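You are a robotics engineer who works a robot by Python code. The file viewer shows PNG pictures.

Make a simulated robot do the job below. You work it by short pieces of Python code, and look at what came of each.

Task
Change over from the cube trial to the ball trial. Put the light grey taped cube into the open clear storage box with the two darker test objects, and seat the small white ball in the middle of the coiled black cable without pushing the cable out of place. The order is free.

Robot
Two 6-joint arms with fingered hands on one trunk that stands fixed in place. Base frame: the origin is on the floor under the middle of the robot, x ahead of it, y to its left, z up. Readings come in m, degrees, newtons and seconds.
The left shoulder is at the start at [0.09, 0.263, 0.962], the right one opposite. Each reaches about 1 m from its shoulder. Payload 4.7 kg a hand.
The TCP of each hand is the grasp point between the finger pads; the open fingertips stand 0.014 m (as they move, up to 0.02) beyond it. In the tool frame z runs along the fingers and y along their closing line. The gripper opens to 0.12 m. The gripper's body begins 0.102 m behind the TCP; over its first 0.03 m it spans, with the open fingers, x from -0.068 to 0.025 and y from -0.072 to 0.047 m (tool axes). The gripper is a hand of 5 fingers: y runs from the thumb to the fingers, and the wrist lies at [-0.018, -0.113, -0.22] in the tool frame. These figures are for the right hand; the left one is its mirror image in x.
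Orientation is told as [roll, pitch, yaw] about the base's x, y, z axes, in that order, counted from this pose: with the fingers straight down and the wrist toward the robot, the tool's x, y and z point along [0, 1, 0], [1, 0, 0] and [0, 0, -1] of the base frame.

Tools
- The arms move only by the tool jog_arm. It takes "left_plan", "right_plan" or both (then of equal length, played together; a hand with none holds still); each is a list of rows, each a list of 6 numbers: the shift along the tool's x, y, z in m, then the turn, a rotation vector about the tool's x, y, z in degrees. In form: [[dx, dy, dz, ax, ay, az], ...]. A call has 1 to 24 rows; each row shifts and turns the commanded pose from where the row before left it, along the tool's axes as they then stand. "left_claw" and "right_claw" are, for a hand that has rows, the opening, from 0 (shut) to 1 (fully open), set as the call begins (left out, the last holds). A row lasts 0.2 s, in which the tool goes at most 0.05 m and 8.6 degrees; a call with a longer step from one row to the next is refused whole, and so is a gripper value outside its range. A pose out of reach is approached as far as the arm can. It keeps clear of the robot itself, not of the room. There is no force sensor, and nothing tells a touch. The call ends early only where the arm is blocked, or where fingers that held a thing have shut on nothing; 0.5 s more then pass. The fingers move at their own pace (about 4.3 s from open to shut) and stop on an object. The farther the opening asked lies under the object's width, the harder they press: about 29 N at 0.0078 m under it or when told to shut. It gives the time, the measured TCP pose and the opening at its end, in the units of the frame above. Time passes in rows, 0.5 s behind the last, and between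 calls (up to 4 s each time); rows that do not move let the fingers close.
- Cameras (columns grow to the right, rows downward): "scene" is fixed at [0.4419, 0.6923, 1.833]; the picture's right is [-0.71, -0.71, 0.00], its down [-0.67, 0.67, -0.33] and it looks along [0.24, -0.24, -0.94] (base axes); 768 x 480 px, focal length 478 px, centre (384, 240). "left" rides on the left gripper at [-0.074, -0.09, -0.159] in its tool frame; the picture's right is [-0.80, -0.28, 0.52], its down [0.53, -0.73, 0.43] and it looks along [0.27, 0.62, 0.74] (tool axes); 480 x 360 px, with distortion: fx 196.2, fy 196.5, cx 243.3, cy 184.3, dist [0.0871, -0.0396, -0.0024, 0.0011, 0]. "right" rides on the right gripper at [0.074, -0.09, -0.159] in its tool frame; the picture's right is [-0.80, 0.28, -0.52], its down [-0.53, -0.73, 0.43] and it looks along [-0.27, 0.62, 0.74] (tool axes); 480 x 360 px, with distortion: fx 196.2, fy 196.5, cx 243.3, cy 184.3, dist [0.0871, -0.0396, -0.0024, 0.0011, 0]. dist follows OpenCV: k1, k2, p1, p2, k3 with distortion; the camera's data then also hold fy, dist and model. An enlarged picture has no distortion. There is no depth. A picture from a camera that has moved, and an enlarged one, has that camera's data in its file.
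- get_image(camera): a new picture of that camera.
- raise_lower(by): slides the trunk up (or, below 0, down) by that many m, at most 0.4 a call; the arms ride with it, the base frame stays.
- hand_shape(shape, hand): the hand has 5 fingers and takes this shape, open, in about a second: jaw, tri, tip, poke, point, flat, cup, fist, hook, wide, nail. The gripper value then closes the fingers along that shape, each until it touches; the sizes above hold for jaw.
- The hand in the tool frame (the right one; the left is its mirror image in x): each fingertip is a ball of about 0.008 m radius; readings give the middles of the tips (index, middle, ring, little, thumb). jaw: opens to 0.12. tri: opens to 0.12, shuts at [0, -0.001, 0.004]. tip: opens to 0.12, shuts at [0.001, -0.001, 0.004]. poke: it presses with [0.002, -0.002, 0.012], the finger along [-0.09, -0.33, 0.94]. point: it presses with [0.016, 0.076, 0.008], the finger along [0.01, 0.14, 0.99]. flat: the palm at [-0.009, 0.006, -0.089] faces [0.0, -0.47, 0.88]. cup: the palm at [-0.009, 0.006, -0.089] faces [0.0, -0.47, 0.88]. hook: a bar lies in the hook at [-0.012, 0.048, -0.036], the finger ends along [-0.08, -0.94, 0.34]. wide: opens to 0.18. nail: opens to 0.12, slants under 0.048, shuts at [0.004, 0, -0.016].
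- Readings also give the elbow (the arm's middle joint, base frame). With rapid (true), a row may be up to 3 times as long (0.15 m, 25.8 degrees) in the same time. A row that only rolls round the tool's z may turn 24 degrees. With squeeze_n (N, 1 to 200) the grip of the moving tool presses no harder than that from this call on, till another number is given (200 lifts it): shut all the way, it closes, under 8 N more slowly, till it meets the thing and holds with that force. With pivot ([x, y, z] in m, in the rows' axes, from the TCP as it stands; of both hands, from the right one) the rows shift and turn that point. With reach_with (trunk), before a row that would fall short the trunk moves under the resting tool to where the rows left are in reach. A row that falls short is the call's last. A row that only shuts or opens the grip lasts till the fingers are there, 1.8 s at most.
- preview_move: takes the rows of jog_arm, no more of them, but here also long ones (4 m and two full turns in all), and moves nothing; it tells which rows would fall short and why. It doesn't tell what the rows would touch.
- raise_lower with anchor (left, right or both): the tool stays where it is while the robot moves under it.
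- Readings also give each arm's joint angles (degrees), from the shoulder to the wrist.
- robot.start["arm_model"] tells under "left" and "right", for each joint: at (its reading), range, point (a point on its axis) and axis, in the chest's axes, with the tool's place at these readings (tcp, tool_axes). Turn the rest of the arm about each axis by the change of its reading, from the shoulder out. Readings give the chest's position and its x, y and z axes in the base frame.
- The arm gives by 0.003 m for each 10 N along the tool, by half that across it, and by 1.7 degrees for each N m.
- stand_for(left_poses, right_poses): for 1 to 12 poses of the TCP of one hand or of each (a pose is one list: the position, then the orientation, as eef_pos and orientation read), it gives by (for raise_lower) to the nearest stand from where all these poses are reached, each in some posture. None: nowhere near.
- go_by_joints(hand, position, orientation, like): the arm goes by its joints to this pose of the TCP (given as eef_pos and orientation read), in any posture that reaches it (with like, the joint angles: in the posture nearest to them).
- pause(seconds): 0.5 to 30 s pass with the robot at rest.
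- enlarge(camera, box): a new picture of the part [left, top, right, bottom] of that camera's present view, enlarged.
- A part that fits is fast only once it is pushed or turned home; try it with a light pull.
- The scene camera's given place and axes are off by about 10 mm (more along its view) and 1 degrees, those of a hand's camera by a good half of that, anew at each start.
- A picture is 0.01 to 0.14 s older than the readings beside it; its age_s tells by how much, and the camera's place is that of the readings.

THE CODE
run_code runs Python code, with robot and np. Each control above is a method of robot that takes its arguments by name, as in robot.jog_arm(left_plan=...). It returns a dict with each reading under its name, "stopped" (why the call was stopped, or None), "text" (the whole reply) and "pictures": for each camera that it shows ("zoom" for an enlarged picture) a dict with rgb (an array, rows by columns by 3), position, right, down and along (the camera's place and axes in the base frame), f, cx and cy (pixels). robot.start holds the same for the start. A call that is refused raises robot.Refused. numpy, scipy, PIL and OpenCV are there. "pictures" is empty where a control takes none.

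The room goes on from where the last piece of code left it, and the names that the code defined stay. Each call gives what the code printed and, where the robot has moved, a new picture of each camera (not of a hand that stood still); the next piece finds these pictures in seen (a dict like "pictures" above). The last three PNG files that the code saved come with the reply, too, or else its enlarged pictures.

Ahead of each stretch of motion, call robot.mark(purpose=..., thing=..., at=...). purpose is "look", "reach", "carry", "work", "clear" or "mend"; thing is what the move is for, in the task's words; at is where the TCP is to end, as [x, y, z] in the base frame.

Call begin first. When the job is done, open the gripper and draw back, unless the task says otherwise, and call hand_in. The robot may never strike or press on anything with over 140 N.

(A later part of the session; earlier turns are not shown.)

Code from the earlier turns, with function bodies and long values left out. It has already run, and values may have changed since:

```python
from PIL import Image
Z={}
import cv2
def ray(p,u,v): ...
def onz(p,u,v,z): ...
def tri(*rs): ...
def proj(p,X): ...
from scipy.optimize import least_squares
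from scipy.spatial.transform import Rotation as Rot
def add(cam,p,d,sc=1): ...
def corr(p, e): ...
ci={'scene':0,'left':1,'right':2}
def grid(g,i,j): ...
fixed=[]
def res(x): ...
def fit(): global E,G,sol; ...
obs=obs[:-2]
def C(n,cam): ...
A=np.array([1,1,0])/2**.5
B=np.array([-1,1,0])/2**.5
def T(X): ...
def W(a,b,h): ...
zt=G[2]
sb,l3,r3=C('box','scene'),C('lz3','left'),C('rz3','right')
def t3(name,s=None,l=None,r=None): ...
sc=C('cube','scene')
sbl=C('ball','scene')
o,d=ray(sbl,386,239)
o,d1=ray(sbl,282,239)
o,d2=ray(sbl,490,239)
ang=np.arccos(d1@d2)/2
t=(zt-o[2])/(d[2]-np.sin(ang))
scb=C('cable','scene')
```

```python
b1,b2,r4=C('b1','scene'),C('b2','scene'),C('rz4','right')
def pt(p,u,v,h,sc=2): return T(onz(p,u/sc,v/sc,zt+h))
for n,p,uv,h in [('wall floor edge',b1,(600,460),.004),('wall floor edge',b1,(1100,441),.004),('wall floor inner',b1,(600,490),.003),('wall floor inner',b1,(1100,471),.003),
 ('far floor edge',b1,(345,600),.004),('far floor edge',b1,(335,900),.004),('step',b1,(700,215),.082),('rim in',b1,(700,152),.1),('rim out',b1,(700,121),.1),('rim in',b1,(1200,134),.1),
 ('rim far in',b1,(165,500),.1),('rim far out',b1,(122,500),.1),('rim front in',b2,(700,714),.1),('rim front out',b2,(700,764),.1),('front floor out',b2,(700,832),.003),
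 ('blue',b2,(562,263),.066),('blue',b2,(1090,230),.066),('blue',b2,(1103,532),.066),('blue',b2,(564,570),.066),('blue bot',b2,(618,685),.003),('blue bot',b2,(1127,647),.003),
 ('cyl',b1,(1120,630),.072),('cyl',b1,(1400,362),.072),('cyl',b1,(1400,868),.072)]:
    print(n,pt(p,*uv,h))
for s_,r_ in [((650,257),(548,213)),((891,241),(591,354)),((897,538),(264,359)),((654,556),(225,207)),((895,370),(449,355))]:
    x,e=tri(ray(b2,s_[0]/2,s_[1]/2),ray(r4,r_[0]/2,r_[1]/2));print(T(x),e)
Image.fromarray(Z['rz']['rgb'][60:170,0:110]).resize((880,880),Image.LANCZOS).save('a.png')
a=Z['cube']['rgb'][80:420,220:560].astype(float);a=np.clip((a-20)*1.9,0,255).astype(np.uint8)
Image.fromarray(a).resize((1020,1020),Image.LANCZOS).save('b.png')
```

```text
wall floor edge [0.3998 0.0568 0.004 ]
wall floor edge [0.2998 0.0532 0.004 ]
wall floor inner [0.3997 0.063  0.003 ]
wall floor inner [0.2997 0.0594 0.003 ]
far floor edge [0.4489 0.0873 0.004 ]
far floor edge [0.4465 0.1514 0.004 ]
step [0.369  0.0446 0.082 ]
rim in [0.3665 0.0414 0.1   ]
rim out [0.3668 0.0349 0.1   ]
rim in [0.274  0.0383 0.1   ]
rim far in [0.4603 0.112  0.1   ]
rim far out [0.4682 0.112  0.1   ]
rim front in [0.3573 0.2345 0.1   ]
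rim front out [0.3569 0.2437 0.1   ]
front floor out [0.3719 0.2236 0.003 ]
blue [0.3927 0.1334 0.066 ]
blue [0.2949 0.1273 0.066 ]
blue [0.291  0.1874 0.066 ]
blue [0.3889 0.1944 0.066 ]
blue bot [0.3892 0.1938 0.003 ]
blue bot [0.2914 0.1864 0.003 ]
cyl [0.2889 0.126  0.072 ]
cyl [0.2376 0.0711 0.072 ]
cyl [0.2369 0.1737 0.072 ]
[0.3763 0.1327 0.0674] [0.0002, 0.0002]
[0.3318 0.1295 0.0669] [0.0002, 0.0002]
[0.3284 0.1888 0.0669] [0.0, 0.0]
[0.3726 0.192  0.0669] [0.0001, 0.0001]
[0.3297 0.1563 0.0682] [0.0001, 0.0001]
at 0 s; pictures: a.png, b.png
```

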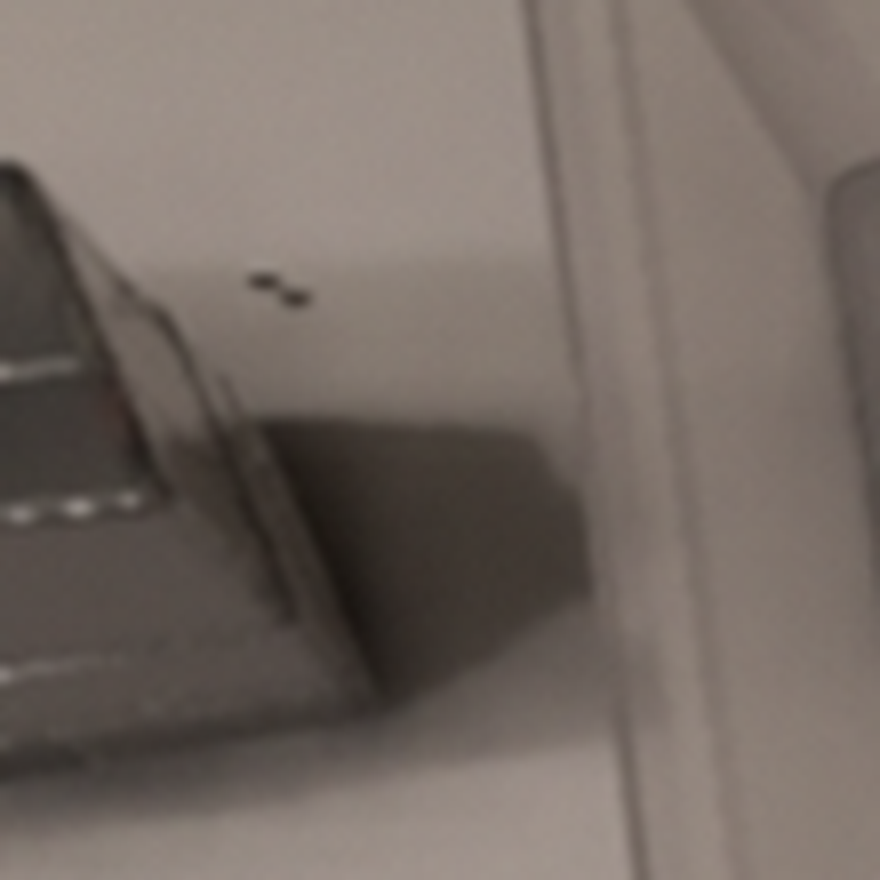

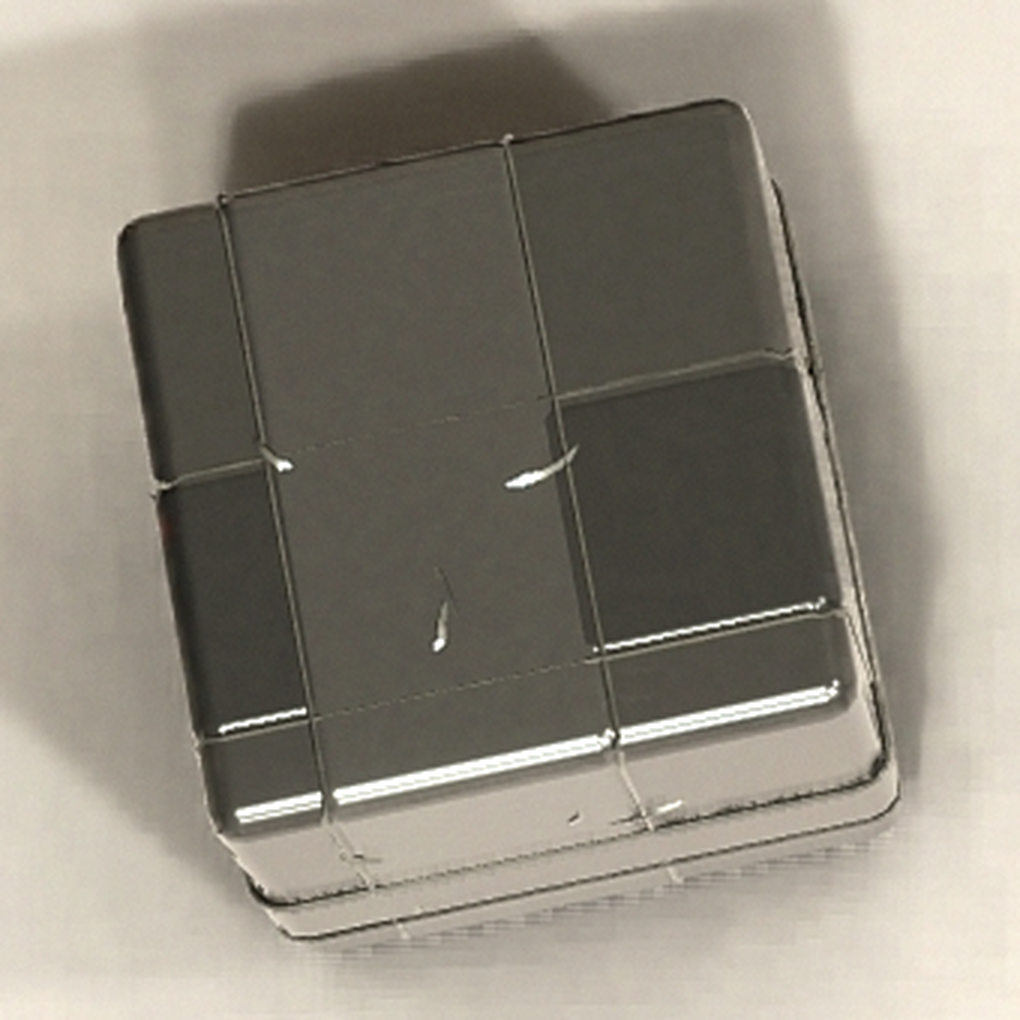

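```python
rz=C('rz','right')
def rr(u,v): return ray(rz,u/8,60+v/8)
def ss(u,v): return ray(sc,220+u/3,80+v/3)
for s_,r_ in [((740,98),(165,492)),((118,225),(22,162)),((508,140),(103,360))]:
    x,e=tri(ss(*s_),rr(*r_));print(T(x),e)
o,d=rr(388,708);print('bottom',T(o+d*(zt-o[2])/d[2]))
```

```text
[0.2972 0.2901 0.0747] [0.001, 0.001]
[0.3687 0.3051 0.0711] [0.0002, 0.0002]
[0.3236 0.2956 0.0755] [0.0005, 0.0005]
bottom [0.3001 0.2891 0.    ]
at 0 s; pictures: none, as the robot has not moved
```

```python
from scipy.spatial.transform import Slerp
R0=np.array([[0,1,0],[1,0,0],[0,0,-1.]]).T
def RM(o): return Rot.from_euler('xyz',o,degrees=True).as_matrix()@R0
def rows_from(poses,p0,Rc):
    rows=[]
    for p,R in poses:
        rows.append([*map(float,Rc.T@(p-p0)),*map(float,Rot.from_matrix(Rc.T@R).as_rotvec(degrees=True))]);p0,Rc=p,R
    return rows
last=robot.start
def cur(): return np.array(last['left_eef_pos']),RM(last['left_orientation'])
ball=W(.1694,.4826,.035);coil=W(.3527,.5975,0);cube=W(.3245,.3345,.0375);slot=W(.36,.093,.04)
print(ball,coil,cube,slot)
up=np.array([0,0,1.])
route=[(ball+.12*up,[0,0,25]),(ball+.007*up,[0,0,25]),(coil+.1*up,[0,0,30]),(coil+.042*up,[0,0,30]),(coil+.14*up,[0,0,30]),(cube+.12*up,[0,0,56.6]),(cube+.015*up,[0,0,56.6]),(cube+.15*up,[0,0,56.6]),(slot+.15*up,[0,0,47.5]),(slot+.015*up,[0,0,47.5])]
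print(robot.stand_for(left_poses=[[*map(float,p),*o] for p,o in route])['text'])
print(robot.preview_move(left_plan=rows_from([(p,RM(o)) for p,o in route],*cur()))['text'])
am=robot.start['arm_model']['left']
def fk(q,st=None):
    st=st or last
    R=np.eye(3);t=np.zeros(3);pts=[]
    for i in range(7):
        ax=np.array(am['axis'][i]);pp=np.array(am['point'][i]);pts.append(R@pp+t)
        if np.linalg.norm(ax)<.5: continue
        Ri=Rot.from_rotvec(ax/np.linalg.norm(ax)*np.radians(q[i]-am['at'][i])).as_matrix()
        t=R@(pp-Ri@pp)+t;R=R@Ri
    Cx=np.array(st['chest axes']).T;c=np.array(st['chest position'])
    return Cx@(R@np.array(am['tcp'])+t)+c,Cx@R@np.array(am['tool_axes']).T,[Cx@p+c for p in pts]
def ik(p,R,q0):
    def f(q):
        a,b,_=fk(q);return np.r_[a-p,.2*Rot.from_matrix(b.T@R).as_rotvec(),1e-6*(q-q0)]
    s_=least_squares(f,q0);return s_.x,np.linalg.norm(s_.fun[:6])
q=np.array(last['left_joint angles'])
for p,o in route:
    q,e=ik(p,RM(o),q);print(np.round(q),round(e,4),fk(q)[2][3])
```

```text
[0.4893 0.6003 0.8241] [0.5376 0.8112 0.7891] [0.7037 0.6053 0.8266] [0.8995 0.4596 0.8291]
by: None
left hand would fall short: row 1, 2, 3, 4, 5, 6, 7, 8, 9, 10 (row 1: the arm can't take that pose from this posture; short by 0.315 m and 23.0 degrees; another posture of the arm reaches the last pose; with reach_with the robot looks for a place from which the rows are in reach)
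left fingertips at the last pose, as now bent (base frame): [[0.949, 0.502, 0.842], [0.934, 0.516, 0.841], [0.92, 0.53, 0.846], [0.905, 0.541, 0.868], [0.851, 0.406, 0.843]]
[  18.  110.   -0.  110.  -92.   79. -130.] 0.0171 [0.1001 0.6648 1.107 ]
[  -0.  110.   -0.  117. -104.   64. -119.] 0.0198 [0.1015 0.6678 1.0972]
[  16.   97.   -0.   76. -100.   72. -159.] 0.0 [0.1288 0.6871 1.0123]
[   9.   96.   -0.   79. -100.   65. -157.] 0.0 [0.1174 0.6901 0.9973]
[  25.   95.   -0.   73. -102.   80. -162.] 0.0 [0.145  0.6849 1.0132]
[  64.   53.   -0.   78. -166.  120. -140.] 0.0 [0.4154 0.5369 0.9168]
[  52.   51.   -0.   84. -163.  115. -133.] 0.0 [0.3843 0.5498 0.8431]
[  68.   53.   -0.   75. -168.  121. -142.] 0.0 [0.4235 0.5302 0.9398]
[  99.   32.    0.   10. -187.   82. -144.] 0.0049 [0.4941 0.3314 1.1013]
[  78.   29.    0.   36. -184.   89. -141.] 0.0 [0.5064 0.3634 0.9433]
at 0 s; pictures: scene
```

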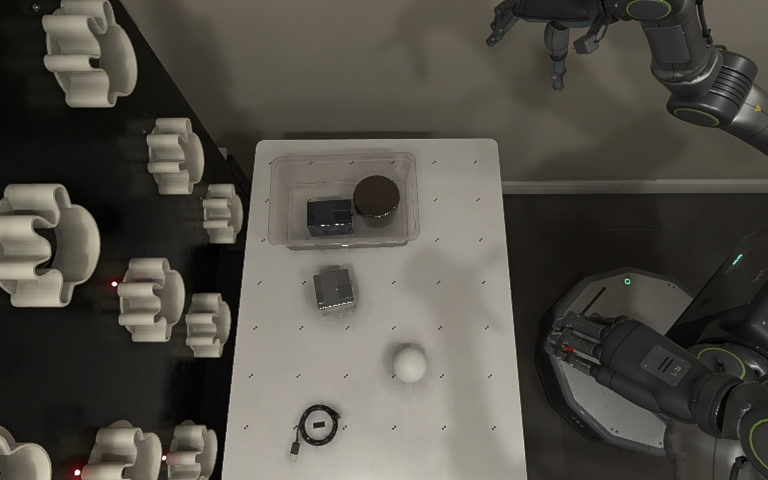

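```python
import time
idx=[0,1,3,4,5,6]
class Arm:
    def __init__(s,side):
        m=robot.start['arm_model'][side]
        s.ax=np.array([m['axis'][i] for i in idx]);s.ax/=np.linalg.norm(s.ax,axis=1)[:,None]
        s.pp=np.array([m['point'][i] for i in idx]);s.at=np.array([m['at'][i] for i in idx])
        s.rg=np.array([m['range'][i] for i in idx]);s.tcp=np.array(m['tcp'])
        U,_,Vt=np.linalg.svd(np.array(m['tool_axes']).T);s.R=U@Vt
        s.K=[np.array([[0,-a[2],a[1]],[a[2],0,-a[0]],[-a[1],a[0],0]]) for a in s.ax];s.K2=[k@k for k in s.K]
        s.c=np.array(robot.start['chest position']);s.C=np.array(robot.start['chest axes']).T
    def fk(s,Q,dz=0):
        Q=np.atleast_2d(Q);N=len(Q);th=np.radians(Q-s.at)
        R=np.tile(s.C,(N,1,1));t=np.tile(s.c,(N,1));t[:,2]+=dz;P=[];Ax=[]
        for i in range(6):
            P.append(R@s.pp[i]+t);Ax.append(R@s.ax[i])
            Ri=np.eye(3)+np.sin(th[:,i])[:,None,None]*s.K[i]+(1-np.cos(th[:,i]))[:,None,None]*s.K2[i]
            R=R@Ri;t=P[-1]-R@s.pp[i]
        p=R@s.tcp+t;P=np.stack(P,1);Ax=np.stack(Ax,1)
        J=np.concatenate([np.cross(Ax,p[:,None]-P),.25*Ax],2).transpose(0,2,1)
        return p,R@s.R,J,P
    def ik(s,p,R,Q,dz=0,it=40):
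        Q=np.atleast_2d(np.array(Q,float)).copy()
        for _ in range(it):
            a,b,J,P=s.fk(Q,dz)
            e=np.c_[p-a,.25*Rot.from_matrix(R@b.transpose(0,2,1)).as_rotvec()]
            er=np.linalg.norm(e,axis=1)
            if er.max()<1e-5: break
            d=np.linalg.solve(J.transpose(0,2,1)@J+(1e-6+.02*er**2)[:,None,None]*np.eye(6),(J.transpose(0,2,1)@e[:,:,None]))[:,:,0]
            d/=np.maximum(1,np.abs(d).max(1)/.4)[:,None];Q+=np.degrees(d)
        return Q,er,J,P
    def margin(s,Q): return np.minimum(Q-s.rg[:,0],s.rg[:,1]-Q).min(-1)
    def allik(s,p,R,dz=0,n=60):
        Q=np.random.default_rng(0).uniform(s.rg[:,0],s.rg[:,1],(n,6))
        Q,er,J,P=s.ik(p,R,Q,dz);Q=(Q+180)%360-180;out=[]
        for q,e,j in zip(Q,er,J):
            if e<2e-4 and s.margin(q)>0 and all(np.abs(q-o[0]).max()>2 for o in out): out.append((q,np.sign(np.linalg.det(j))*np.linalg.svd(j)[1][-1]))
        return out
LA=Arm('left');RA=Arm('right')
p,R,J,P=LA.fk(LA.at);print(p,np.linalg.det(J),np.linalg.svd(J)[1])
t0=time.time()
for dz in (0,.15,.3,.45):
    print('dz',dz)
    for n,p,ys in [('ball',ball+.01*up,(-30,0,30,60)),('coil',coil+.045*up,(-30,0,30,60)),('cube',cube+.015*up,(-33.4,56.6)),('slot',slot+.015*up,(-42.5,47.5)),('slot hi',slot+.135*up,(-42.5,47.5))]:
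        for y in ys:
            print(' ',n,y,[(np.round(q).astype(int).tolist(),round(float(m),3)) for q,m in LA.allik(p,RM([0,0,y]),dz)])
print(time.time()-t0)
```

```text
[[0.2828 0.4223 1.1451]] [0.0001] [[0.5306 0.4398 0.3319 0.2974 0.1782 0.0311]]
dz 0
  ball -30 []
  ball 0 []
  ball 30 []
  ball 60 [([21, 87, 122, -120, 111, -93], -0.046), ([-17, 133, 120, -102, 58, -74], 0.061), ([21, 87, 122, 60, -111, 87], 0.046), ([-17, 133, 120, 78, -58, 106], -0.061)]
  coil -30 [([38, 82, 43, -86, 95, 120], -0.044), ([38, 82, 43, 94, -95, -60], 0.044)]
  coil 0 [([16, 91, 66, -82, 70, 159], -0.048), ([16, 91, 66, 98, -70, -21], 0.048), ([-48, 129, 61, 3, 43, 120], 0.036)]
  coil 30 [([9, 96, 79, -100, 65, -157], -0.042), ([9, 96, 79, 80, -65, 23], 0.042), ([-33, 125, 76, -55, 31, -167], 0.027), ([-33, 125, 76, 125, -31, 13], -0.027)]
  coil 60 [([20, 87, 84, -125, 88, -125], -0.06), ([20, 87, 84, 55, -88, 55], 0.06), ([-38, 133, 80, -78, 38, -115], 0.045), ([-38, 133, 80, 102, -38, 65], -0.045)]
  cube -33.4 [([53, 62, 61, -106, 96, 143], -0.082), ([53, 62, 61, 74, -96, -37], 0.082)]
  cube 56.6 [([52, 51, 84, -163, 115, -133], -0.109), ([52, 51, 84, 17, -115, 47], 0.108)]
  slot -42.5 []
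  slot 47.5 [([78, 29, 37, -3, -89, 39], 0.055)]
  slot hi -42.5 []
  slot hi 47.5 []
dz 0.15
  ball -30 [([-10, 92, 102, -74, 47, 152], -0.049), ([-48, 129, 100, 21, 22, 77], 0.028), ([-10, 92, 102, 106, -46, -28], 0.049), ([-48, 129, 100, -159, -22, -103], -0.028)]
  ball 0 [([-18, 99, 114, -108, 37, -148], -0.032), ([-39, 121, 113, -123, 11, -119], 0.013), ([-39, 121, 113, 57, -11, 61], -0.013), ([-18, 99, 114, 72, -37, 32], 0.032)]
  ball 30 [([-6, 87, 122, -129, 70, -113], -0.052), ([-6, 87, 122, 51, -70, 67], 0.052), ([-44, 133, 120, -149, 29, -58], 0.04), ([-44, 133, 120, 31, -29, 122], -0.04)]
  ball 60 [([9, 70, 123, -141, 107, -97], -0.069), ([9, 70, 123, 39, -107, 83], 0.069)]
  coil -30 [([25, 75, 45, -82, 82, 114], -0.052), ([25, 75, 45, 98, -82, -66], 0.052)]
  coil 0 [([8, 81, 67, -87, 59, 156], -0.07), ([8, 81, 67, 93, -59, -24], 0.07)]
  coil 30 [([3, 83, 80, -113, 58, -154], -0.076), ([3, 83, 80, 67, -58, 26], 0.076)]
  coil 60 [([10, 77, 85, -135, 79, -121], -0.087), ([10, 77, 85, 45, -79, 59], 0.087), ([-65, 143, 80, -85, 14, -91], 0.021), ([-65, 143, 80, 95, -14, 89], -0.021)]
  cube -33.4 [([40, 57, 62, -106, 84, 138], -0.088), ([40, 57, 62, 74, -84, -42], 0.088)]
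  cube 56.6 [([38, 46, 85, 13, -103, 51], 0.125)]
  slot -42.5 []
  slot 47.5 [([66, 26, 39, -4, -80, 44], 0.062)]
  slot hi -42.5 []
  slot hi 47.5 [([75, 29, 39, -3, -88, 40], 0.059)]
dz 0.3
  ball -30 [([-5, 67, 95, -94, 55, 147], -0.087), ([-5, 67, 95, 86, -55, -33], 0.087)]
  ball 0 [([-9, 67, 107, -124, 52, -164], -0.086), ([-9, 67, 107, 56, -52, 16], 0.086)]
  ball 30 [([-6, 60, 114, -148, 72, -128], -0.102), ([-6, 60, 114, 32, -72, 52], 0.102)]
  ball 60 [([1, 50, 115, -163, 97, -108], -0.099), ([1, 50, 115, 17, -97, 72], 0.099)]
  coil -30 [([27, 64, 29, -87, 76, 98], -0.033), ([27, 64, 29, 93, -76, -82], 0.033)]
  coil 0 [([9, 67, 58, -94, 53, 146], -0.07), ([9, 67, 58, 86, -53, -34], 0.07)]
  coil 30 [([4, 67, 72, -125, 52, -161], -0.079), ([4, 67, 72, 55, -52, 19], 0.079)]
  coil 60 [([8, 62, 77, -148, 69, -124], -0.11), ([8, 62, 77, 32, -69, 56], 0.11)]
  cube -33.4 [([34, 49, 52, -109, 73, 126], -0.076), ([34, 49, 52, 71, -73, -54], 0.076)]
  cube 56.6 [([30, 38, 77, 6, -87, 53], 0.142)]
  slot -42.5 []
  slot 47.5 []
  slot hi -42.5 []
  slot hi 47.5 [([65, 25, 37, -5, -77, 45], 0.058)]
dz 0.45
  ball -30 [([-2, 50, 78, -101, 54, 129], -0.083), ([-2, 50, 78, 79, -54, -51], 0.083)]
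  ball 0 [([-7, 48, 90, 49, -47, -3], 0.08)]
  ball 30 [([-6, 42, 97, -160, 59, -141], -0.113), ([-6, 42, 97, 20, -59, 39], 0.113)]
  ball 60 [([-2, 36, 98, 2, -79, 66], 0.131)]
  coil -30 []
  coil 0 [([20, 54, 28, -91, 48, 118], -0.032), ([20, 54, 28, 89, -48, -62], 0.032)]
  coil 30 [([10, 52, 52, 52, -39, 4], 0.057)]
  coil 60 [([12, 49, 57, -159, 53, -129], -0.089), ([12, 49, 57, 21, -53, 51], 0.089)]
  cube -33.4 []
  cube 56.6 [([28, 30, 58, -1, -66, 56], 0.114)]
  slot -42.5 []
  slot 47.5 []
  slot hi -42.5 []
  slot hi 47.5 []
0.7985167503356934
at 0 s; pictures: none, as the robot has not moved
```

```python
def RT(yaw,ly=0,lx=0): return RM([0,0,yaw])@Rot.from_euler('YX',[ly,lx],degrees=True).as_matrix()
def show(p,R,dz): return [(np.round(q).astype(int).tolist(),round(float(m),3)) for q,m in LA.allik(p,R,dz)]
for dz in (0.1,.2,.3):
  for ly in (-30,-20,-10,0,10,20,30):
    print('dz',dz,'ly',ly)
    for n,p,y in [('cube',cube+.015*up,56.6),('cube hi',cube+.135*up,56.6),('slot hi',slot+.135*up,47.5),('slot',slot+.015*up,47.5)]:
        print('   ',n,show(p,RT(y,ly),dz))
```

```text
dz 0.1 ly -30
    cube [([26, 61, 96, -141, 79, -103], -0.116), ([26, 61, 96, 39, -79, 77], 0.116)]
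    cube hi [([37, 67, 96, -134, 89, -104], -0.102), ([37, 67, 96, 46, -89, 76], 0.102)]
    slot hi [([63, 38, 64, -158, 84, -124], -0.109), ([63, 38, 64, 22, -84, 56], 0.109)]
    slot [([53, 35, 65, -160, 75, -123], -0.112), ([53, 35, 65, 20, -75, 57], 0.112)]
dz 0.1 ly -20
    cube [([32, 57, 94, -147, 91, -111], -0.118), ([32, 57, 94, 33, -91, 69], 0.118)]
    cube hi [([43, 62, 92, -142, 101, -113], -0.105), ([43, 62, 92, 38, -101, 67], 0.105)]
    slot hi [([68, 35, 57, 14, -89, 50], 0.097)]
    slot [([58, 32, 59, 13, -80, 52], 0.105)]
dz 0.1 ly -10
    cube [([37, 52, 90, -155, 100, -120], -0.118), ([37, 52, 90, 25, -100, 60], 0.118)]
    cube hi [([49, 57, 88, -152, 110, -123], -0.106), ([49, 57, 88, 28, -110, 57], 0.106)]
    slot hi [([74, 33, 48, 5, -91, 44], 0.078)]
    slot [([63, 30, 51, 5, -84, 47], 0.088)]
dz 0.1 ly 0
    cube [([42, 48, 86, 15, -108, 50], 0.119)]
    cube hi []
    slot hi [([80, 30, 35, -4, -89, 39], 0.05)]
    slot [([69, 27, 40, -4, -84, 42], 0.063)]
dz 0.1 ly 10
    cube [([46, 43, 81, 4, -112, 41], 0.12)]
    cube hi []
    slot hi []
    slot [([79, 24, 19, -13, -78, 40], 0.018)]
dz 0.1 ly 20
    cube [([50, 39, 75, -8, -114, 31], 0.121)]
    cube hi []
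    slot hi []
    slot []
dz 0.1 ly 30
    cube [([53, 35, 68, 161, 114, -157], -0.115), ([53, 35, 68, -19, -114, 23], 0.115)]
    cube hi []
    slot hi []
    slot []
dz 0.2 ly -30
    cube [([20, 53, 93, -148, 70, -105], -0.116), ([20, 53, 93, 32, -70, 75], 0.116)]
    cube hi [([27, 62, 97, -140, 81, -103], -0.114), ([27, 62, 97, 40, -81, 77], 0.114)]
    slot hi [([55, 35, 65, -159, 77, -123], -0.113), ([55, 35, 65, 21, -77, 57], 0.113)]
    slot [([48, 31, 60, -162, 64, -123], -0.104), ([48, 31, 60, 18, -64, 57], 0.104)]
dz 0.2 ly -20
    cube [([25, 50, 91, -153, 82, -112], -0.128), ([25, 50, 91, 27, -82, 68], 0.128)]
    cube hi [([33, 58, 94, -146, 92, -111], -0.115), ([33, 58, 94, 34, -92, 69], 0.115)]
    slot hi [([60, 33, 59, 13, -82, 52], 0.105)]
    slot [([52, 29, 55, 11, -70, 53], 0.1)]
dz 0.2 ly -10
    cube [([30, 47, 88, -160, 91, -120], -0.132), ([30, 47, 88, 20, -91, 60], 0.132)]
    cube hi [([39, 53, 90, -154, 102, -120], -0.116), ([39, 53, 90, 26, -102, 60], 0.116)]
    slot hi [([65, 30, 51, 5, -85, 46], 0.088)]
    slot [([58, 27, 47, 3, -74, 49], 0.083)]
dz 0.2 ly 0
    cube [([35, 43, 84, 11, -98, 52], 0.132)]
    cube hi [([44, 49, 86, 16, -109, 50], 0.116)]
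    slot hi [([71, 28, 40, -4, -86, 42], 0.063)]
    slot [([64, 24, 35, -5, -75, 46], 0.055)]
dz 0.2 ly 10
    cube [([39, 39, 78, 1, -103, 44], 0.13)]
    cube hi [([48, 44, 81, 4, -113, 40], 0.118)]
    slot hi [([81, 25, 19, -13, -79, 40], 0.018)]
    slot []
dz 0.2 ly 20
    cube [([43, 35, 72, -9, -105, 36], 0.123)]
    cube hi []
    slot hi []
    slot []
dz 0.2 ly 30
    cube [([47, 32, 64, 161, 106, -150], -0.11), ([47, 32, 65, -19, -106, 30], 0.11)]
    cube hi []
    slot hi []
    slot []
dz 0.3 ly -30
    cube [([16, 46, 85, -155, 60, -108], -0.108), ([16, 46, 85, 25, -60, 72], 0.108)]
    cube hi [([21, 55, 94, -147, 72, -104], -0.117), ([21, 55, 94, 33, -72, 76], 0.117)]
    slot hi [([49, 32, 61, -162, 67, -123], -0.106), ([49, 32, 61, 18, -67, 57], 0.106)]
    slot [([45, 27, 49, -164, 51, -125], -0.083), ([45, 27, 49, 16, -51, 55], 0.083)]
dz 0.3 ly -20
    cube [([21, 44, 84, -160, 71, -114], -0.123), ([21, 44, 84, 20, -71, 66], 0.123)]
    cube hi [([26, 52, 92, -152, 84, -112], -0.127), ([26, 52, 92, 28, -84, 68], 0.127)]
    slot hi [([53, 30, 56, 11, -73, 53], 0.102)]
    slot [([50, 26, 44, 8, -57, 53], 0.08)]
dz 0.3 ly -10
    cube [([25, 41, 81, 14, -80, 60], 0.136)]
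    cube hi [([31, 48, 89, -159, 93, -120], -0.129), ([31, 48, 89, 21, -93, 60], 0.129)]
    slot hi [([59, 27, 49, 3, -76, 48], 0.085)]
    slot [([56, 24, 35, 0, -60, 51], 0.058)]
dz 0.3 ly 0
    cube [([30, 38, 77, 6, -87, 53], 0.142)]
    cube hi [([36, 44, 84, 12, -100, 52], 0.129)]
    slot hi [([65, 25, 37, -5, -77, 45], 0.058)]
    slot []
dz 0.3 ly 10
    cube [([35, 34, 72, -3, -92, 47], 0.131)]
    cube hi [([40, 40, 79, 2, -105, 43], 0.128)]
    slot hi []
    slot []
dz 0.3 ly 20
    cube [([39, 31, 65, -12, -94, 41], 0.115)]
    cube hi [([44, 36, 73, -9, -107, 35], 0.123)]
    slot hi []
    slot []
dz 0.3 ly 30
    cube [([43, 28, 55, 159, 95, -144], -0.094), ([43, 28, 55, -21, -95, 36], 0.094)]
    cube hi [([48, 33, 66, 161, 108, -152], -0.112), ([48, 33, 66, -19, -108, 28], 0.112)]
    slot hi []
    slot []
at 0 s; pictures: none, as the robot has not moved
```

```python
def jpath(q0,q1,dz):
    Q=q0+np.linspace(0,1,21)[:,None]*(q1-q0);p,R,J,P=LA.fk(Q,dz)
    d=p[-1]-p[0];t=np.clip((p-p[0])@d/(d@d),0,1);dev=np.linalg.norm(p-p[0]-t[:,None]*d,axis=1)
    return dev.max(),p[:,2].min(),p[10],p
for dz in (.15,.2,.25):
  for n,p,ys in [('ball',ball+.13*up,(15,30,45,60)),('cube',cube+.13*up,(56.6,))]:
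    for y in ys:
        for q,m in LA.allik(p,RT(y),dz):
            if q[4]<0 and m>0:
                r=jpath(LA.at,q,dz);print(dz,n,y,np.round(q),round(m,3),'dev %.3f zmin %.3f'%r[:2],r[2])
```

```text
0.15 ball 45 [  4. 101. 123.  64. -81.  82.] 0.021 dev 0.323 zmin 0.954 [0.5272 0.3323 1.4568]
0.15 ball 60 [  18.   84.  123.   57. -109.   87.] 0.049 dev 0.346 zmin 0.954 [0.5253 0.3727 1.5147]
0.15 cube 56.6 [  48.   50.   85.   16. -113.   48.] 0.112 dev 0.450 zmin 0.957 [0.5164 0.5077 1.6431]
0.2 ball 45 [  4.  91. 124.  56. -86.  80.] 0.041 dev 0.328 zmin 0.954 [0.5378 0.3406 1.4973]
0.2 ball 60 [  14.   79.  124.   50. -108.   87.] 0.057 dev 0.346 zmin 0.954 [0.5398 0.3735 1.5406]
0.2 cube 56.6 [  43.   48.   86.   15. -109.   50.] 0.117 dev 0.446 zmin 0.957 [0.5369 0.5013 1.6696]
0.25 ball 15 [-17. 103. 118.  60. -44.  59.] 0.019 dev 0.299 zmin 0.954 [0.5337 0.3145 1.4529]
0.25 ball 30 [ -7.  92. 122.  54. -67.  69.] 0.042 dev 0.318 zmin 0.954 [0.5434 0.3282 1.4958]
0.25 ball 45 [  2.  82. 124.  48. -89.  78.] 0.056 dev 0.334 zmin 0.954 [0.5494 0.3496 1.5357]
0.25 ball 60 [  10.   73.  124.   42. -108.   84.] 0.065 dev 0.349 zmin 0.954 [0.5533 0.378  1.5706]
0.25 cube 56.6 [  39.   46.   86.   14. -104.   51.] 0.123 dev 0.444 zmin 0.957 [0.5563 0.4979 1.697 ]
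at 0 s; pictures: none, as the robot has not moved
```

```python
from scipy.interpolate import CubicSpline
def ease(n,ramp=.3):
    t=(np.arange(n)+.5)/n;v=np.minimum(1,np.minimum(t,1-t)/ramp);return np.cumsum(v)/v.sum()
def bez(ctrl,s):
    P=[np.array(c,float) for c in ctrl]
    while len(P)>1: P=[(1-s)*a+s*b for a,b in zip(P,P[1:])]
    return P[0]
def path(ctrl,Ra,Rb,n,rs=(0,1),ramp=.3):
    S=np.linspace(0,1,400);pts=np.array([bez(ctrl,s) for s in S]);L=np.r_[0,np.cumsum(np.linalg.norm(np.diff(pts,axis=0),axis=1))]
    sl=Slerp([0,1],Rot.from_matrix([Ra,Rb]));out=[]
    for e in ease(n,ramp):
        p=np.array([np.interp(e*L[-1],L,pts[:,k]) for k in range(3)])
        out.append((p,sl(float(np.clip((e-rs[0])/(rs[1]-rs[0]),0,1))).as_matrix()))
    return out
def qnow(): return np.array(last['left_joint angles'])[idx]
def sim(poses,q=None,dz=None,every=1):
    q=qnow() if q is None else q
    dz=last['chest position'][2]-LA.c[2] if dz is None else dz
    for k,(p,R) in enumerate(poses):
        Q,er,J,P=LA.ik(p,R,q,dz);q=Q[0]
        if k%every==0 or k==len(poses)-1: print(k,p,np.round(q),'err %.4f'%er[0],'m %.3f'%(np.sign(np.linalg.det(J[0]))*np.linalg.svd(J[0])[1][-1]),'lim %.0f'%LA.margin(q),'elbow',P[0,2].round(2))
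    return q
p0,Rc=cur()
Rb=RT(60)
pre=ball+.11*up
ps=path([p0,pre+.12*up,pre],Rc,Rb,13)
q=sim(ps)
print(robot.preview_move(left_plan=rows_from(ps+[(ball+.007*up,Rb),(ball+.07*up,Rb),(coil+.1*up,Rb),(coil+.042*up,Rb),(coil+.15*up,Rb)],p0,Rc))['text'])
q=sim([(ball+.007*up,Rb),(ball+.07*up,Rb),(coil+.1*up,Rb),(coil+.042*up,Rb),(coil+.15*up,Rb)],q)
for ly in (-25,-30,-35):
  for lx in (-10,0,10):
    print(ly,lx)
    for n,p,y in [('cube hi',cube+.135*up,56.6),('cube',cube+.02*up,56.6),('slot hi',slot+.135*up,47.5),('slot',slot+.02*up,47.5)]:
        print('   ',n,[s for s in show(p,RT(y,ly,lx),0) if s[0][4]>0])
```

```text
0 [0.2919 0.4284 1.1421] [  63.  121.  119.  -55.   99. -137.] err 0.0000 m 0.027 lim 16 elbow [0.02 0.64 1.16]
1 [0.3027 0.4378 1.1371] [  64.  117.  119.  -58.  102. -134.] err 0.0000 m 0.018 lim 13 elbow [0.04 0.65 1.15]
2 [0.3206 0.4534 1.1285] [  71.  106.  119.  -65.  114. -126.] err 0.0021 m 0.006 lim 1 elbow [0.07 0.66 1.13]
3 [0.3454 0.475  1.1154] [  46.  128.  118.  -65.   87. -135.] err 0.0066 m -0.004 lim 19 elbow [0.09 0.66 1.12]
4 [0.3725 0.4986 1.0994] [  41.  127.  117.  -70.   86. -130.] err 0.0092 m -0.005 lim 20 elbow [0.1  0.66 1.12]
5 [0.3989 0.5217 1.0814] [  34.  127.  116.  -74.   84. -125.] err 0.0080 m -0.003 lim 20 elbow [0.1  0.66 1.12]
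6 [0.4243 0.5437 1.0608] [  44.  109.  116.  -87.  104. -118.] err 0.0075 m 0.017 lim 11 elbow [0.07 0.65 1.15]
7 [0.4478 0.5642 1.0369] [  43.  103.  115.  -94.  109. -114.] err 0.0000 m -0.017 lim 6 elbow [0.13 0.67 1.08]
8 [0.4683 0.5821 1.0084] [  43.   96.  114. -103.  115. -110.] err 0.0000 m -0.032 lim 0 elbow [0.16 0.68 1.04]
9 [0.4821 0.5941 0.9783] [  40.   92.  114. -109.  118. -107.] err 0.0000 m -0.040 lim -3 elbow [0.18 0.68 1.02]
10 [0.4878 0.5991 0.9542] [  38.   89.  115. -113.  120. -103.] err 0.0000 m -0.045 lim -5 elbow [0.19 0.68 1.  ]
11 [0.4892 0.6003 0.9392] [  37.   88.  116. -114.  121. -101.] err 0.0000 m -0.046 lim -6 elbow [0.19 0.68 0.99]
12 [0.4893 0.6003 0.9341] [  37.   88.  116. -115.  121. -100.] err 0.0000 m -0.047 lim -6 elbow [0.19 0.68 0.98]
left hand would fall short: row 4, 5, 6, 7, 8, 9, 10, 11, 12, 13, 14, 15, 16, 17, 18 (row 4: the arm can't take that pose from this posture; short by 0.033 m and 6.0 degrees; another posture of the arm reaches the last pose; with reach_with the robot looks for a place from which the rows are in reach)
left fingertips at the last pose, as now bent (base frame): [[0.576, 0.864, 0.936], [0.559, 0.874, 0.935], [0.542, 0.885, 0.939], [0.526, 0.893, 0.961], [0.502, 0.749, 0.937]]
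0 [0.4893 0.6003 0.8311] [  21.   86.  122. -120.  110.  -93.] err 0.0000 m -0.046 lim 5 elbow [0.16 0.69 0.95]
1 [0.4893 0.6003 0.8941] [  30.   88.  119. -116.  116.  -96.] err 0.0000 m -0.044 lim -1 elbow [0.18 0.68 0.97]
2 [0.5376 0.8112 0.8891] [  27.   88.   81. -125.   94. -129.] err 0.0000 m -0.057 lim 21 elbow [0.17 0.68 0.97]
3 [0.5376 0.8112 0.8311] [  20.   87.   84. -125.   88. -125.] err 0.0000 m -0.060 lim 27 elbow [0.16 0.69 0.95]
4 [0.5376 0.8112 0.9391] [  36.   87.   78. -128.  100. -135.] err 0.0000 m -0.057 lim 15 elbow [0.19 0.68 0.98]
-25 -10
    cube hi [([49, 64, 97, -147, 103, -110], -0.097)]
    cube [([36, 62, 101, -150, 94, -104], -0.104)]
    slot hi []
    slot []
-25 0
    cube hi [([53, 66, 89, -137, 103, -113], -0.097)]
    cube [([38, 64, 94, -138, 94, -108], -0.105)]
    slot hi [([77, 38, 53, -162, 91, -130], -0.087)]
    slot [([64, 36, 61, -162, 86, -127], -0.105)]
-25 10
    cube hi [([56, 66, 79, -130, 105, -118], -0.093)]
    cube [([42, 65, 86, -129, 95, -113], -0.103)]
    slot hi [([84, 40, 36, -156, 89, -136], -0.051)]
    slot [([70, 38, 48, -154, 86, -133], -0.076)]
-30 -10
    cube hi [([46, 67, 98, -143, 98, -104], -0.095)]
    cube [([33, 64, 103, -148, 89, -99], -0.102)]
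    slot hi []
    slot []
-30 0
    cube hi [([49, 68, 91, -132, 98, -108], -0.095)]
    cube [([35, 66, 96, -135, 87, -103], -0.103)]
    slot hi [([74, 40, 57, -158, 89, -126], -0.095)]
    slot [([62, 38, 64, -158, 83, -123], -0.11)]
-30 10
    cube hi [([53, 68, 81, -124, 99, -114], -0.093)]
    cube [([38, 67, 88, -124, 88, -110], -0.102)]
    slot hi [([80, 41, 42, -151, 88, -133], -0.064)]
    slot [([67, 39, 52, -149, 84, -130], -0.084)]
-35 -10
    cube hi [([43, 70, 100, -140, 93, -98], -0.093)]
    cube [([30, 66, 104, -146, 83, -93], -0.101)]
    slot hi []
    slot []
-35 0
    cube hi [([45, 71, 93, -129, 91, -103], -0.093)]
    cube [([31, 69, 97, -132, 81, -99], -0.102)]
    slot hi [([71, 41, 61, -154, 86, -123], -0.101)]
    slot [([59, 39, 67, -155, 80, -120], -0.113)]
-35 10
    cube hi [([49, 71, 84, -119, 92, -110], -0.091)]
    cube [([34, 69, 89, -121, 81, -107], -0.101)]
    slot hi [([76, 43, 48, -146, 87, -130], -0.074)]
    slot [([64, 41, 56, -144, 81, -127], -0.089)]
at 0 s; pictures: scene
```

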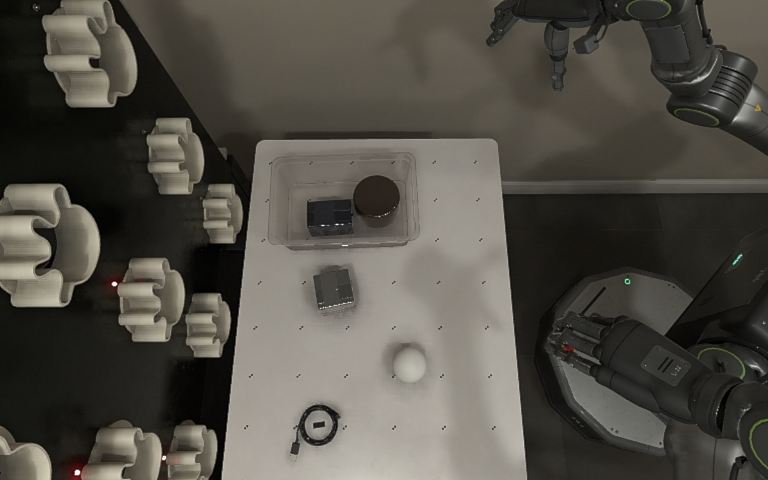

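```python
dz=.18
Rb=RT(52)
pre=ball+.105*up
qs=[q for q,m in LA.allik(pre,Rb,dz) if q[4]>0 and m<0];print(qs)
r=jpath(LA.at,qs[0],dz);print(r[:3]);print(r[3][::2])
Rcu=RT(56.6,-30,5);Rs=RT(47.5,-30,5)
q=sim([(pre,Rb),(ball+.007*up,Rb),(ball+.07*up,Rb),(coil+.1*up,Rb),(coil+.042*up,Rb),(coil+.15*up,Rb),(cube+.135*up,Rcu),(cube+.02*up,Rcu),(slot+.135*up,Rs),(slot+.02*up,Rs)],qs[0],dz)
```

```text
[array([   8.6077,   84.0138,  124.0998, -127.5167,   97.4354,  -96.8475])]
(np.float64(0.07718892579239871), np.float64(0.9291458497322866), array([0.4557, 0.5169, 1.1603]))
[[0.2828 0.4223 1.3251]
 [0.3256 0.4415 1.3016]
 [0.3649 0.4607 1.2728]
 [0.4001 0.4797 1.2392]
 [0.4306 0.4985 1.2015]
 [0.4557 0.5169 1.1603]
 [0.4751 0.5349 1.1163]
 [0.4883 0.5523 1.0703]
 [0.4952 0.569  1.0232]
 [0.4955 0.5851 0.9758]
 [0.4893 0.6003 0.9291]]
0 [0.4893 0.6003 0.9291] [   9.   84.  124. -128.   97.  -97.] err 0.0000 m -0.051 lim 18 elbow [0.13 0.69 1.09]
1 [0.4893 0.6003 0.8311] [   4.   69.  123. -143.   98. -103.] err 0.0000 m -0.074 lim 17 elbow [0.12 0.67 0.98]
2 [0.4893 0.6003 0.8941] [   7.   79.  124. -133.   98.  -99.] err 0.0000 m -0.059 lim 17 elbow [0.13 0.68 1.05]
3 [0.5376 0.8112 0.8891] [   8.   81.   85. -128.   73. -128.] err 0.0000 m -0.078 lim 36 elbow [0.13 0.69 1.07]
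4 [0.5376 0.8112 0.8311] [   7.   76.   84. -133.   71. -128.] err 0.0000 m -0.092 lim 31 elbow [0.13 0.68 1.03]
5 [0.5376 0.8112 0.9391] [  10.   86.   85. -123.   76. -129.] err 0.0000 m -0.067 lim 39 elbow [0.13 0.69 1.11]
6 [0.7037 0.6053 0.9616] [  30.   64.   93. -132.   82. -106.] err 0.0000 m -0.112 lim 32 elbow [0.26 0.63 1.  ]
7 [0.7037 0.6053 0.8466] [  22.   57.   91. -140.   73. -108.] err 0.0000 m -0.115 lim 24 elbow [0.23 0.61 0.93]
8 [0.8995 0.4596 0.9641] [  58.   37.   60. -154.   79. -126.] err 0.0000 m -0.101 lim 10 elbow [0.45 0.46 1.01]
9 [0.8995 0.4596 0.8491] [  51.   33.   57. -156.   68. -127.] err 0.0000 m -0.096 lim 8 elbow [0.43 0.45 0.95]
at 0 s; pictures: none, as the robot has not moved
```

```python
def L(p): return [round(float(x),4) for x in p]
def rep(r):
    global last
    last=r
    print({k:r[k] for k in ('stopped','time','left_eef_pos','left_orientation','left_finger_gap','left_fingertips','left_joint angles','chest position')})
robot.mark(purpose='reach',thing='small white ball',at=L(pre))
rep(robot.raise_lower(by=.18))
rep(robot.hand_shape(shape='tri',hand='left'))
q=qs[0]
rep(robot.go_by_joints(hand='left',position=L(pre),orientation=[0,0,52],like=L([q[0],q[1],0,*q[2:]])))
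```

```text
{'stopped': None, 'time': 2.7, 'left_eef_pos': [0.2877, 0.4256, 1.3221], 'left_orientation': [0.0, 0.1, 0.1], 'left_finger_gap': 0.1196, 'left_fingertips': [[-0.0073, 0.0683, 0.0032], [0.013, 0.0683, 0.0054], [0.0333, 0.0692, 0.0001], [0.0509, 0.0661, -0.0224], [0.0, -0.0693, 0.0033]], 'left_joint angles': [63.8, 121.9, 0.0, 119.1, -52.9, 98.4, -137.8], 'chest position': [0.004, 0.0043, 1.1307]}
{'stopped': None, 'time': 3.6, 'left_eef_pos': [0.286, 0.4252, 1.3223], 'left_orientation': [0.0, 0.1, 0.2], 'left_finger_gap': 0.1182, 'left_fingertips': [[-0.0096, 0.068, 0.0045], [0.0102, 0.0682, 0.0054], [0.0293, -0.0091, -0.062], [0.0423, -0.0108, -0.067], [0.0003, -0.0688, 0.002]], 'left_joint angles': [63.6, 122.2, 0.0, 118.9, -52.8, 98.3, -138.0], 'chest position': [0.0031, 0.0037, 1.1304]}
{'stopped': None, 'time': 8.4, 'left_eef_pos': [0.4894, 0.5999, 0.9295], 'left_orientation': [0.2, 0.0, 51.7], 'left_finger_gap': 0.1182, 'left_fingertips': [[-0.0096, 0.068, 0.0045], [0.0102, 0.0682, 0.0054], [0.0293, -0.0089, -0.0657], [0.0429, -0.0098, -0.0734], [0.0003, -0.0688, 0.002]], 'left_joint angles': [8.1, 85.5, 0.0, 125.1, -126.5, 96.8, -95.8], 'chest position': [0.0046, 0.0046, 1.1299]}
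at 8 s; pictures: scene, right, left
```

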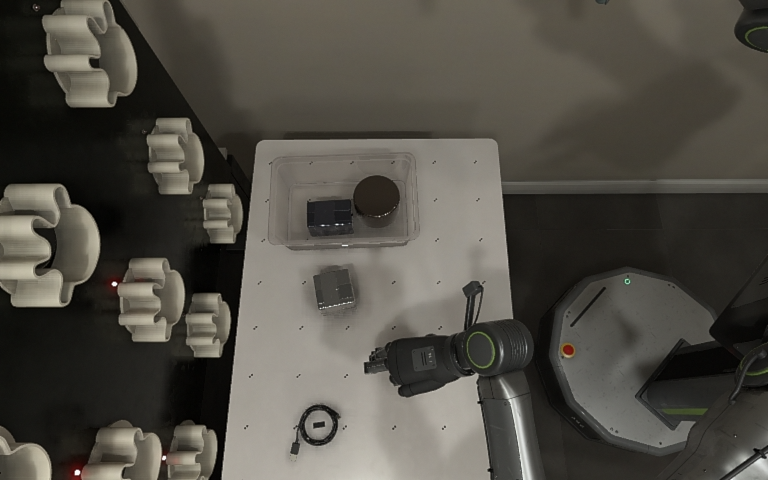

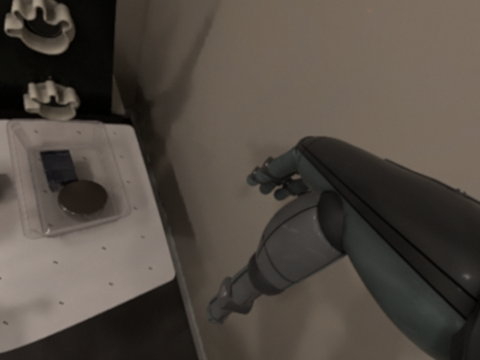

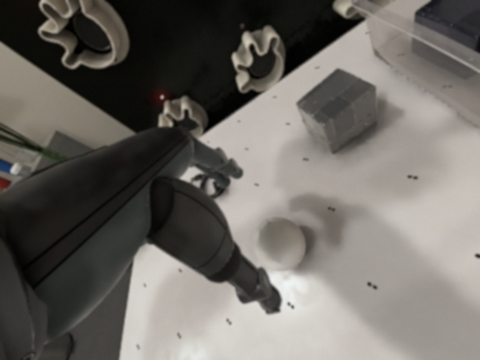

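```python
def zoom(n,c,b,save=True,sc=2):
    p=robot.enlarge(camera=c,box=b)['pictures']['zoom'];Z[n]=p
    if save:
        im=Image.fromarray(p['rgb']);im.resize((im.width*sc,im.height*sc),Image.LANCZOS).save(n+'.png')
    return p
def autodots(n,cam):
    p=Z[n];q=C(n,cam);g=cv2.cvtColor(p['rgb'],cv2.COLOR_RGB2GRAY).astype(float);out={}
    for i in range(6):
        for j in range(9):
            X=grid(G,i,j);dep=(X-q['position'])@q['along']
            if dep<.05: continue
            u,v=proj(q,X);r=int(max(7,q['f']*.011/dep));u0,v0=int(round(u)),int(round(v))
            if u0<r or v0<r or u0>=g.shape[1]-r or v0>=g.shape[0]-r: continue
            w=g[v0-r:v0+r+1,u0-r:u0+r+1];bd=np.r_[w[0],w[-1],w[:,0],w[:,-1]];bg=np.median(bd)
            if bg<90 or bd.min()<.85*bg or w.min()>.7*bg: continue
            m=np.clip(.85*bg-w,0,None);yy,xx=np.mgrid[-r:r+1,-r:r+1]
            out[(i,j)]=(u0+(m*xx).sum()/m.sum()+.5,v0+(m*yy).sum()/m.sum()+.5)
    return out
for n,c,b in [('l5','left',[220,180,460,360]),('l6','left',[230,50,450,215]),('r5','right',[0,170,200,340])]:
    zoom(n,c,b,save=c=='left');d=autodots(n,c);print(n,{k:np.round(np.array(v)-proj(C(n,c),grid(G,*k)),1).tolist() for k,v in d.items()});add(c,Z[n],d)
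fit()
zoom('l7','left',[215,150,335,325]);
```

```text
l5 {(1, 4): [-1.4, -1.0], (1, 5): [-2.4, -0.5], (1, 6): [-2.9, -0.3], (2, 4): [-1.7, -1.6], (3, 5): [-1.9, -1.4]}
l6 {(2, 3): [-0.9, -2.9], (3, 4): [-1.8, -2.2], (3, 5): [-2.2, -1.7], (4, 4): [-1.8, -2.0], (4, 5): [-1.9, -1.6], (5, 3): [-1.6, -2.1], (5, 4): [-1.6, -1.8], (5, 5): [-1.8, -1.5]}
r5 {(0, 0): [0.3, 0.8], (0, 1): [0.3, 1.1], (0, 2): [0.1, 1.4], (0, 3): [-0.0, 1.8], (1, 0): [0.1, 0.8], (1, 1): [0.1, 1.1], (1, 2): [0.0, 1.4], (1, 3): [-0.1, 1.8], (2, 0): [-0.2, 0.6], (2, 2): [0.2, 1.4], (2, 3): [-0.2, 1.8], (3, 0): [-0.1, 1.0]}
[0.708  0.144  0.7954 0.7865 0.0996 0.0999] [0.0028 0.0025 0.0039 0.0037 0.0004 0.0004]
[[-0.0035 -0.0076  0.0098  0.0005 -0.0155  0.0034]
 [-0.0005  0.0029 -0.0055 -0.0001  0.0017 -0.0057]
 [-0.0048 -0.     -0.0061  0.0053 -0.0005  0.0047]]
9.940540359587132 164 1.293205276392885
at 8 s; pictures: l5.png, l6.png, l7.png
```

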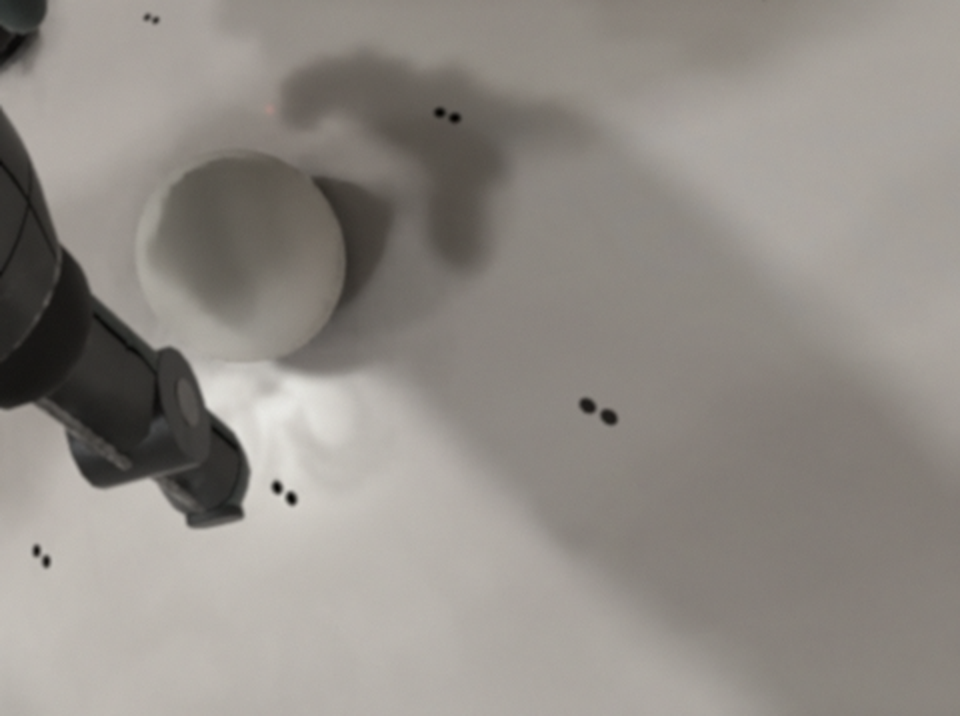

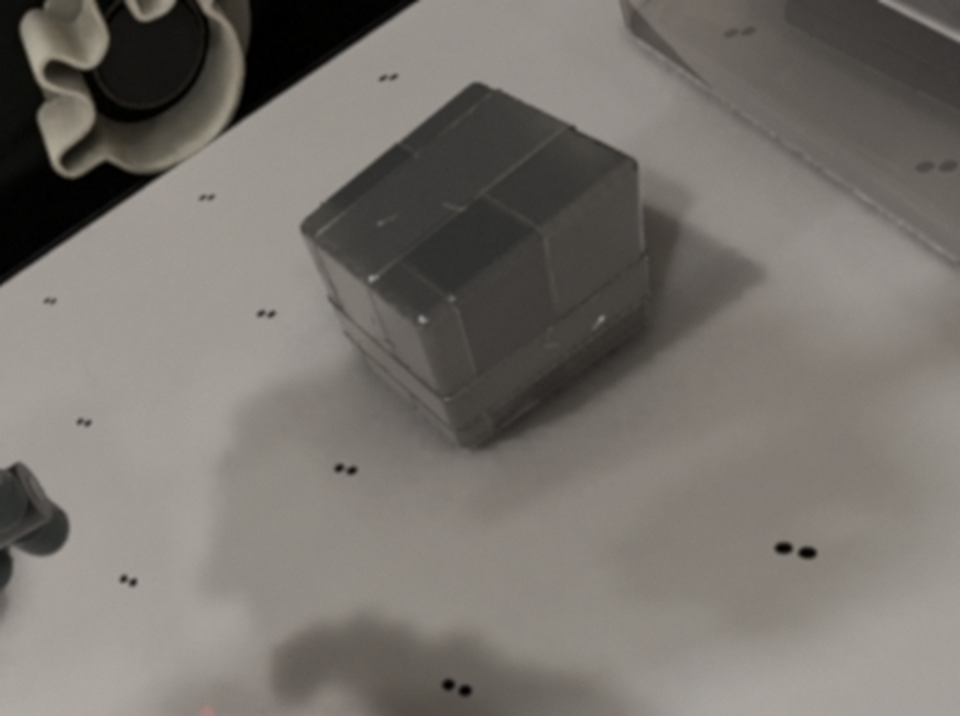

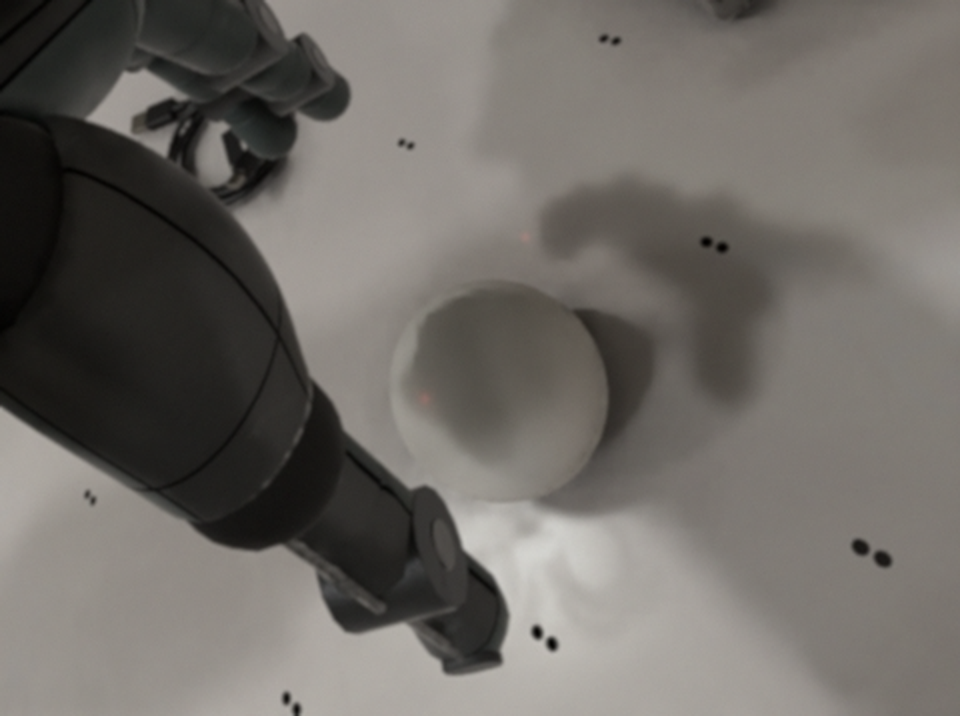

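```python
p0,Rc=cur()
tips=[p0+Rc@np.array(t) for t in last['left_fingertips']]
for k in (0,1,4): print(k,2*proj(C('l7','left'),tips[k]),2*proj(Z['l7'],tips[k]))
fixed[:]=[('left',Z['l7'],tips[0],np.array([325,96])/2,1.2),('left',Z['l7'],tips[1],np.array([272,134])/2,1.2)]
fit()
for k in (0,1,4): print(k,2*proj(C('l7','left'),tips[k]))
zt=G[2]
x,e=tri(ray(C('ball','scene'),386,239),ray(C('l7','left'),499/2,390/2));print(x,T(x),e)
print(onz(C('cable','scene'),407,239,zt+.006))
zoom('s8','scene',[345,320,473,400])
print([2*proj(C('s8','scene'),t) for t in tips])
```

```text
0 [314.2499  87.3422] [312.7036  96.6045]
1 [262.7979 124.5036] [260.3655 134.6929]
4 [446.3053 612.3566] [451.2183 645.1975]
[0.7084 0.1452 0.8002 0.7875 0.0995 0.0998] [0.0025 0.0021 0.0017 0.0037 0.0003 0.0003]
[[-0.0038 -0.0085  0.0062  0.0007 -0.0159  0.0025]
 [-0.0029  0.0003 -0.0084 -0.0012  0.0005 -0.0058]
 [-0.0033 -0.0026 -0.0092  0.006  -0.0008  0.0041]]
11.42326781204659 168 1.5405750781490237
0 [323.7919  96.181 ]
1 [272.7468 132.6624]
4 [457.7888 616.4098]
[0.4875 0.6023 0.8324] [0.167  0.4794 0.0322] [0.0001, 0.0001]
[0.5349 0.8121 0.8062]
[array([348.7431, 453.2714]), array([361.3125, 585.7661]), array([904.1068, 617.9906]), array([927.2065, 713.7533]), array([1240.4989,  412.9085])]
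at 8 s; pictures: s8.png
```

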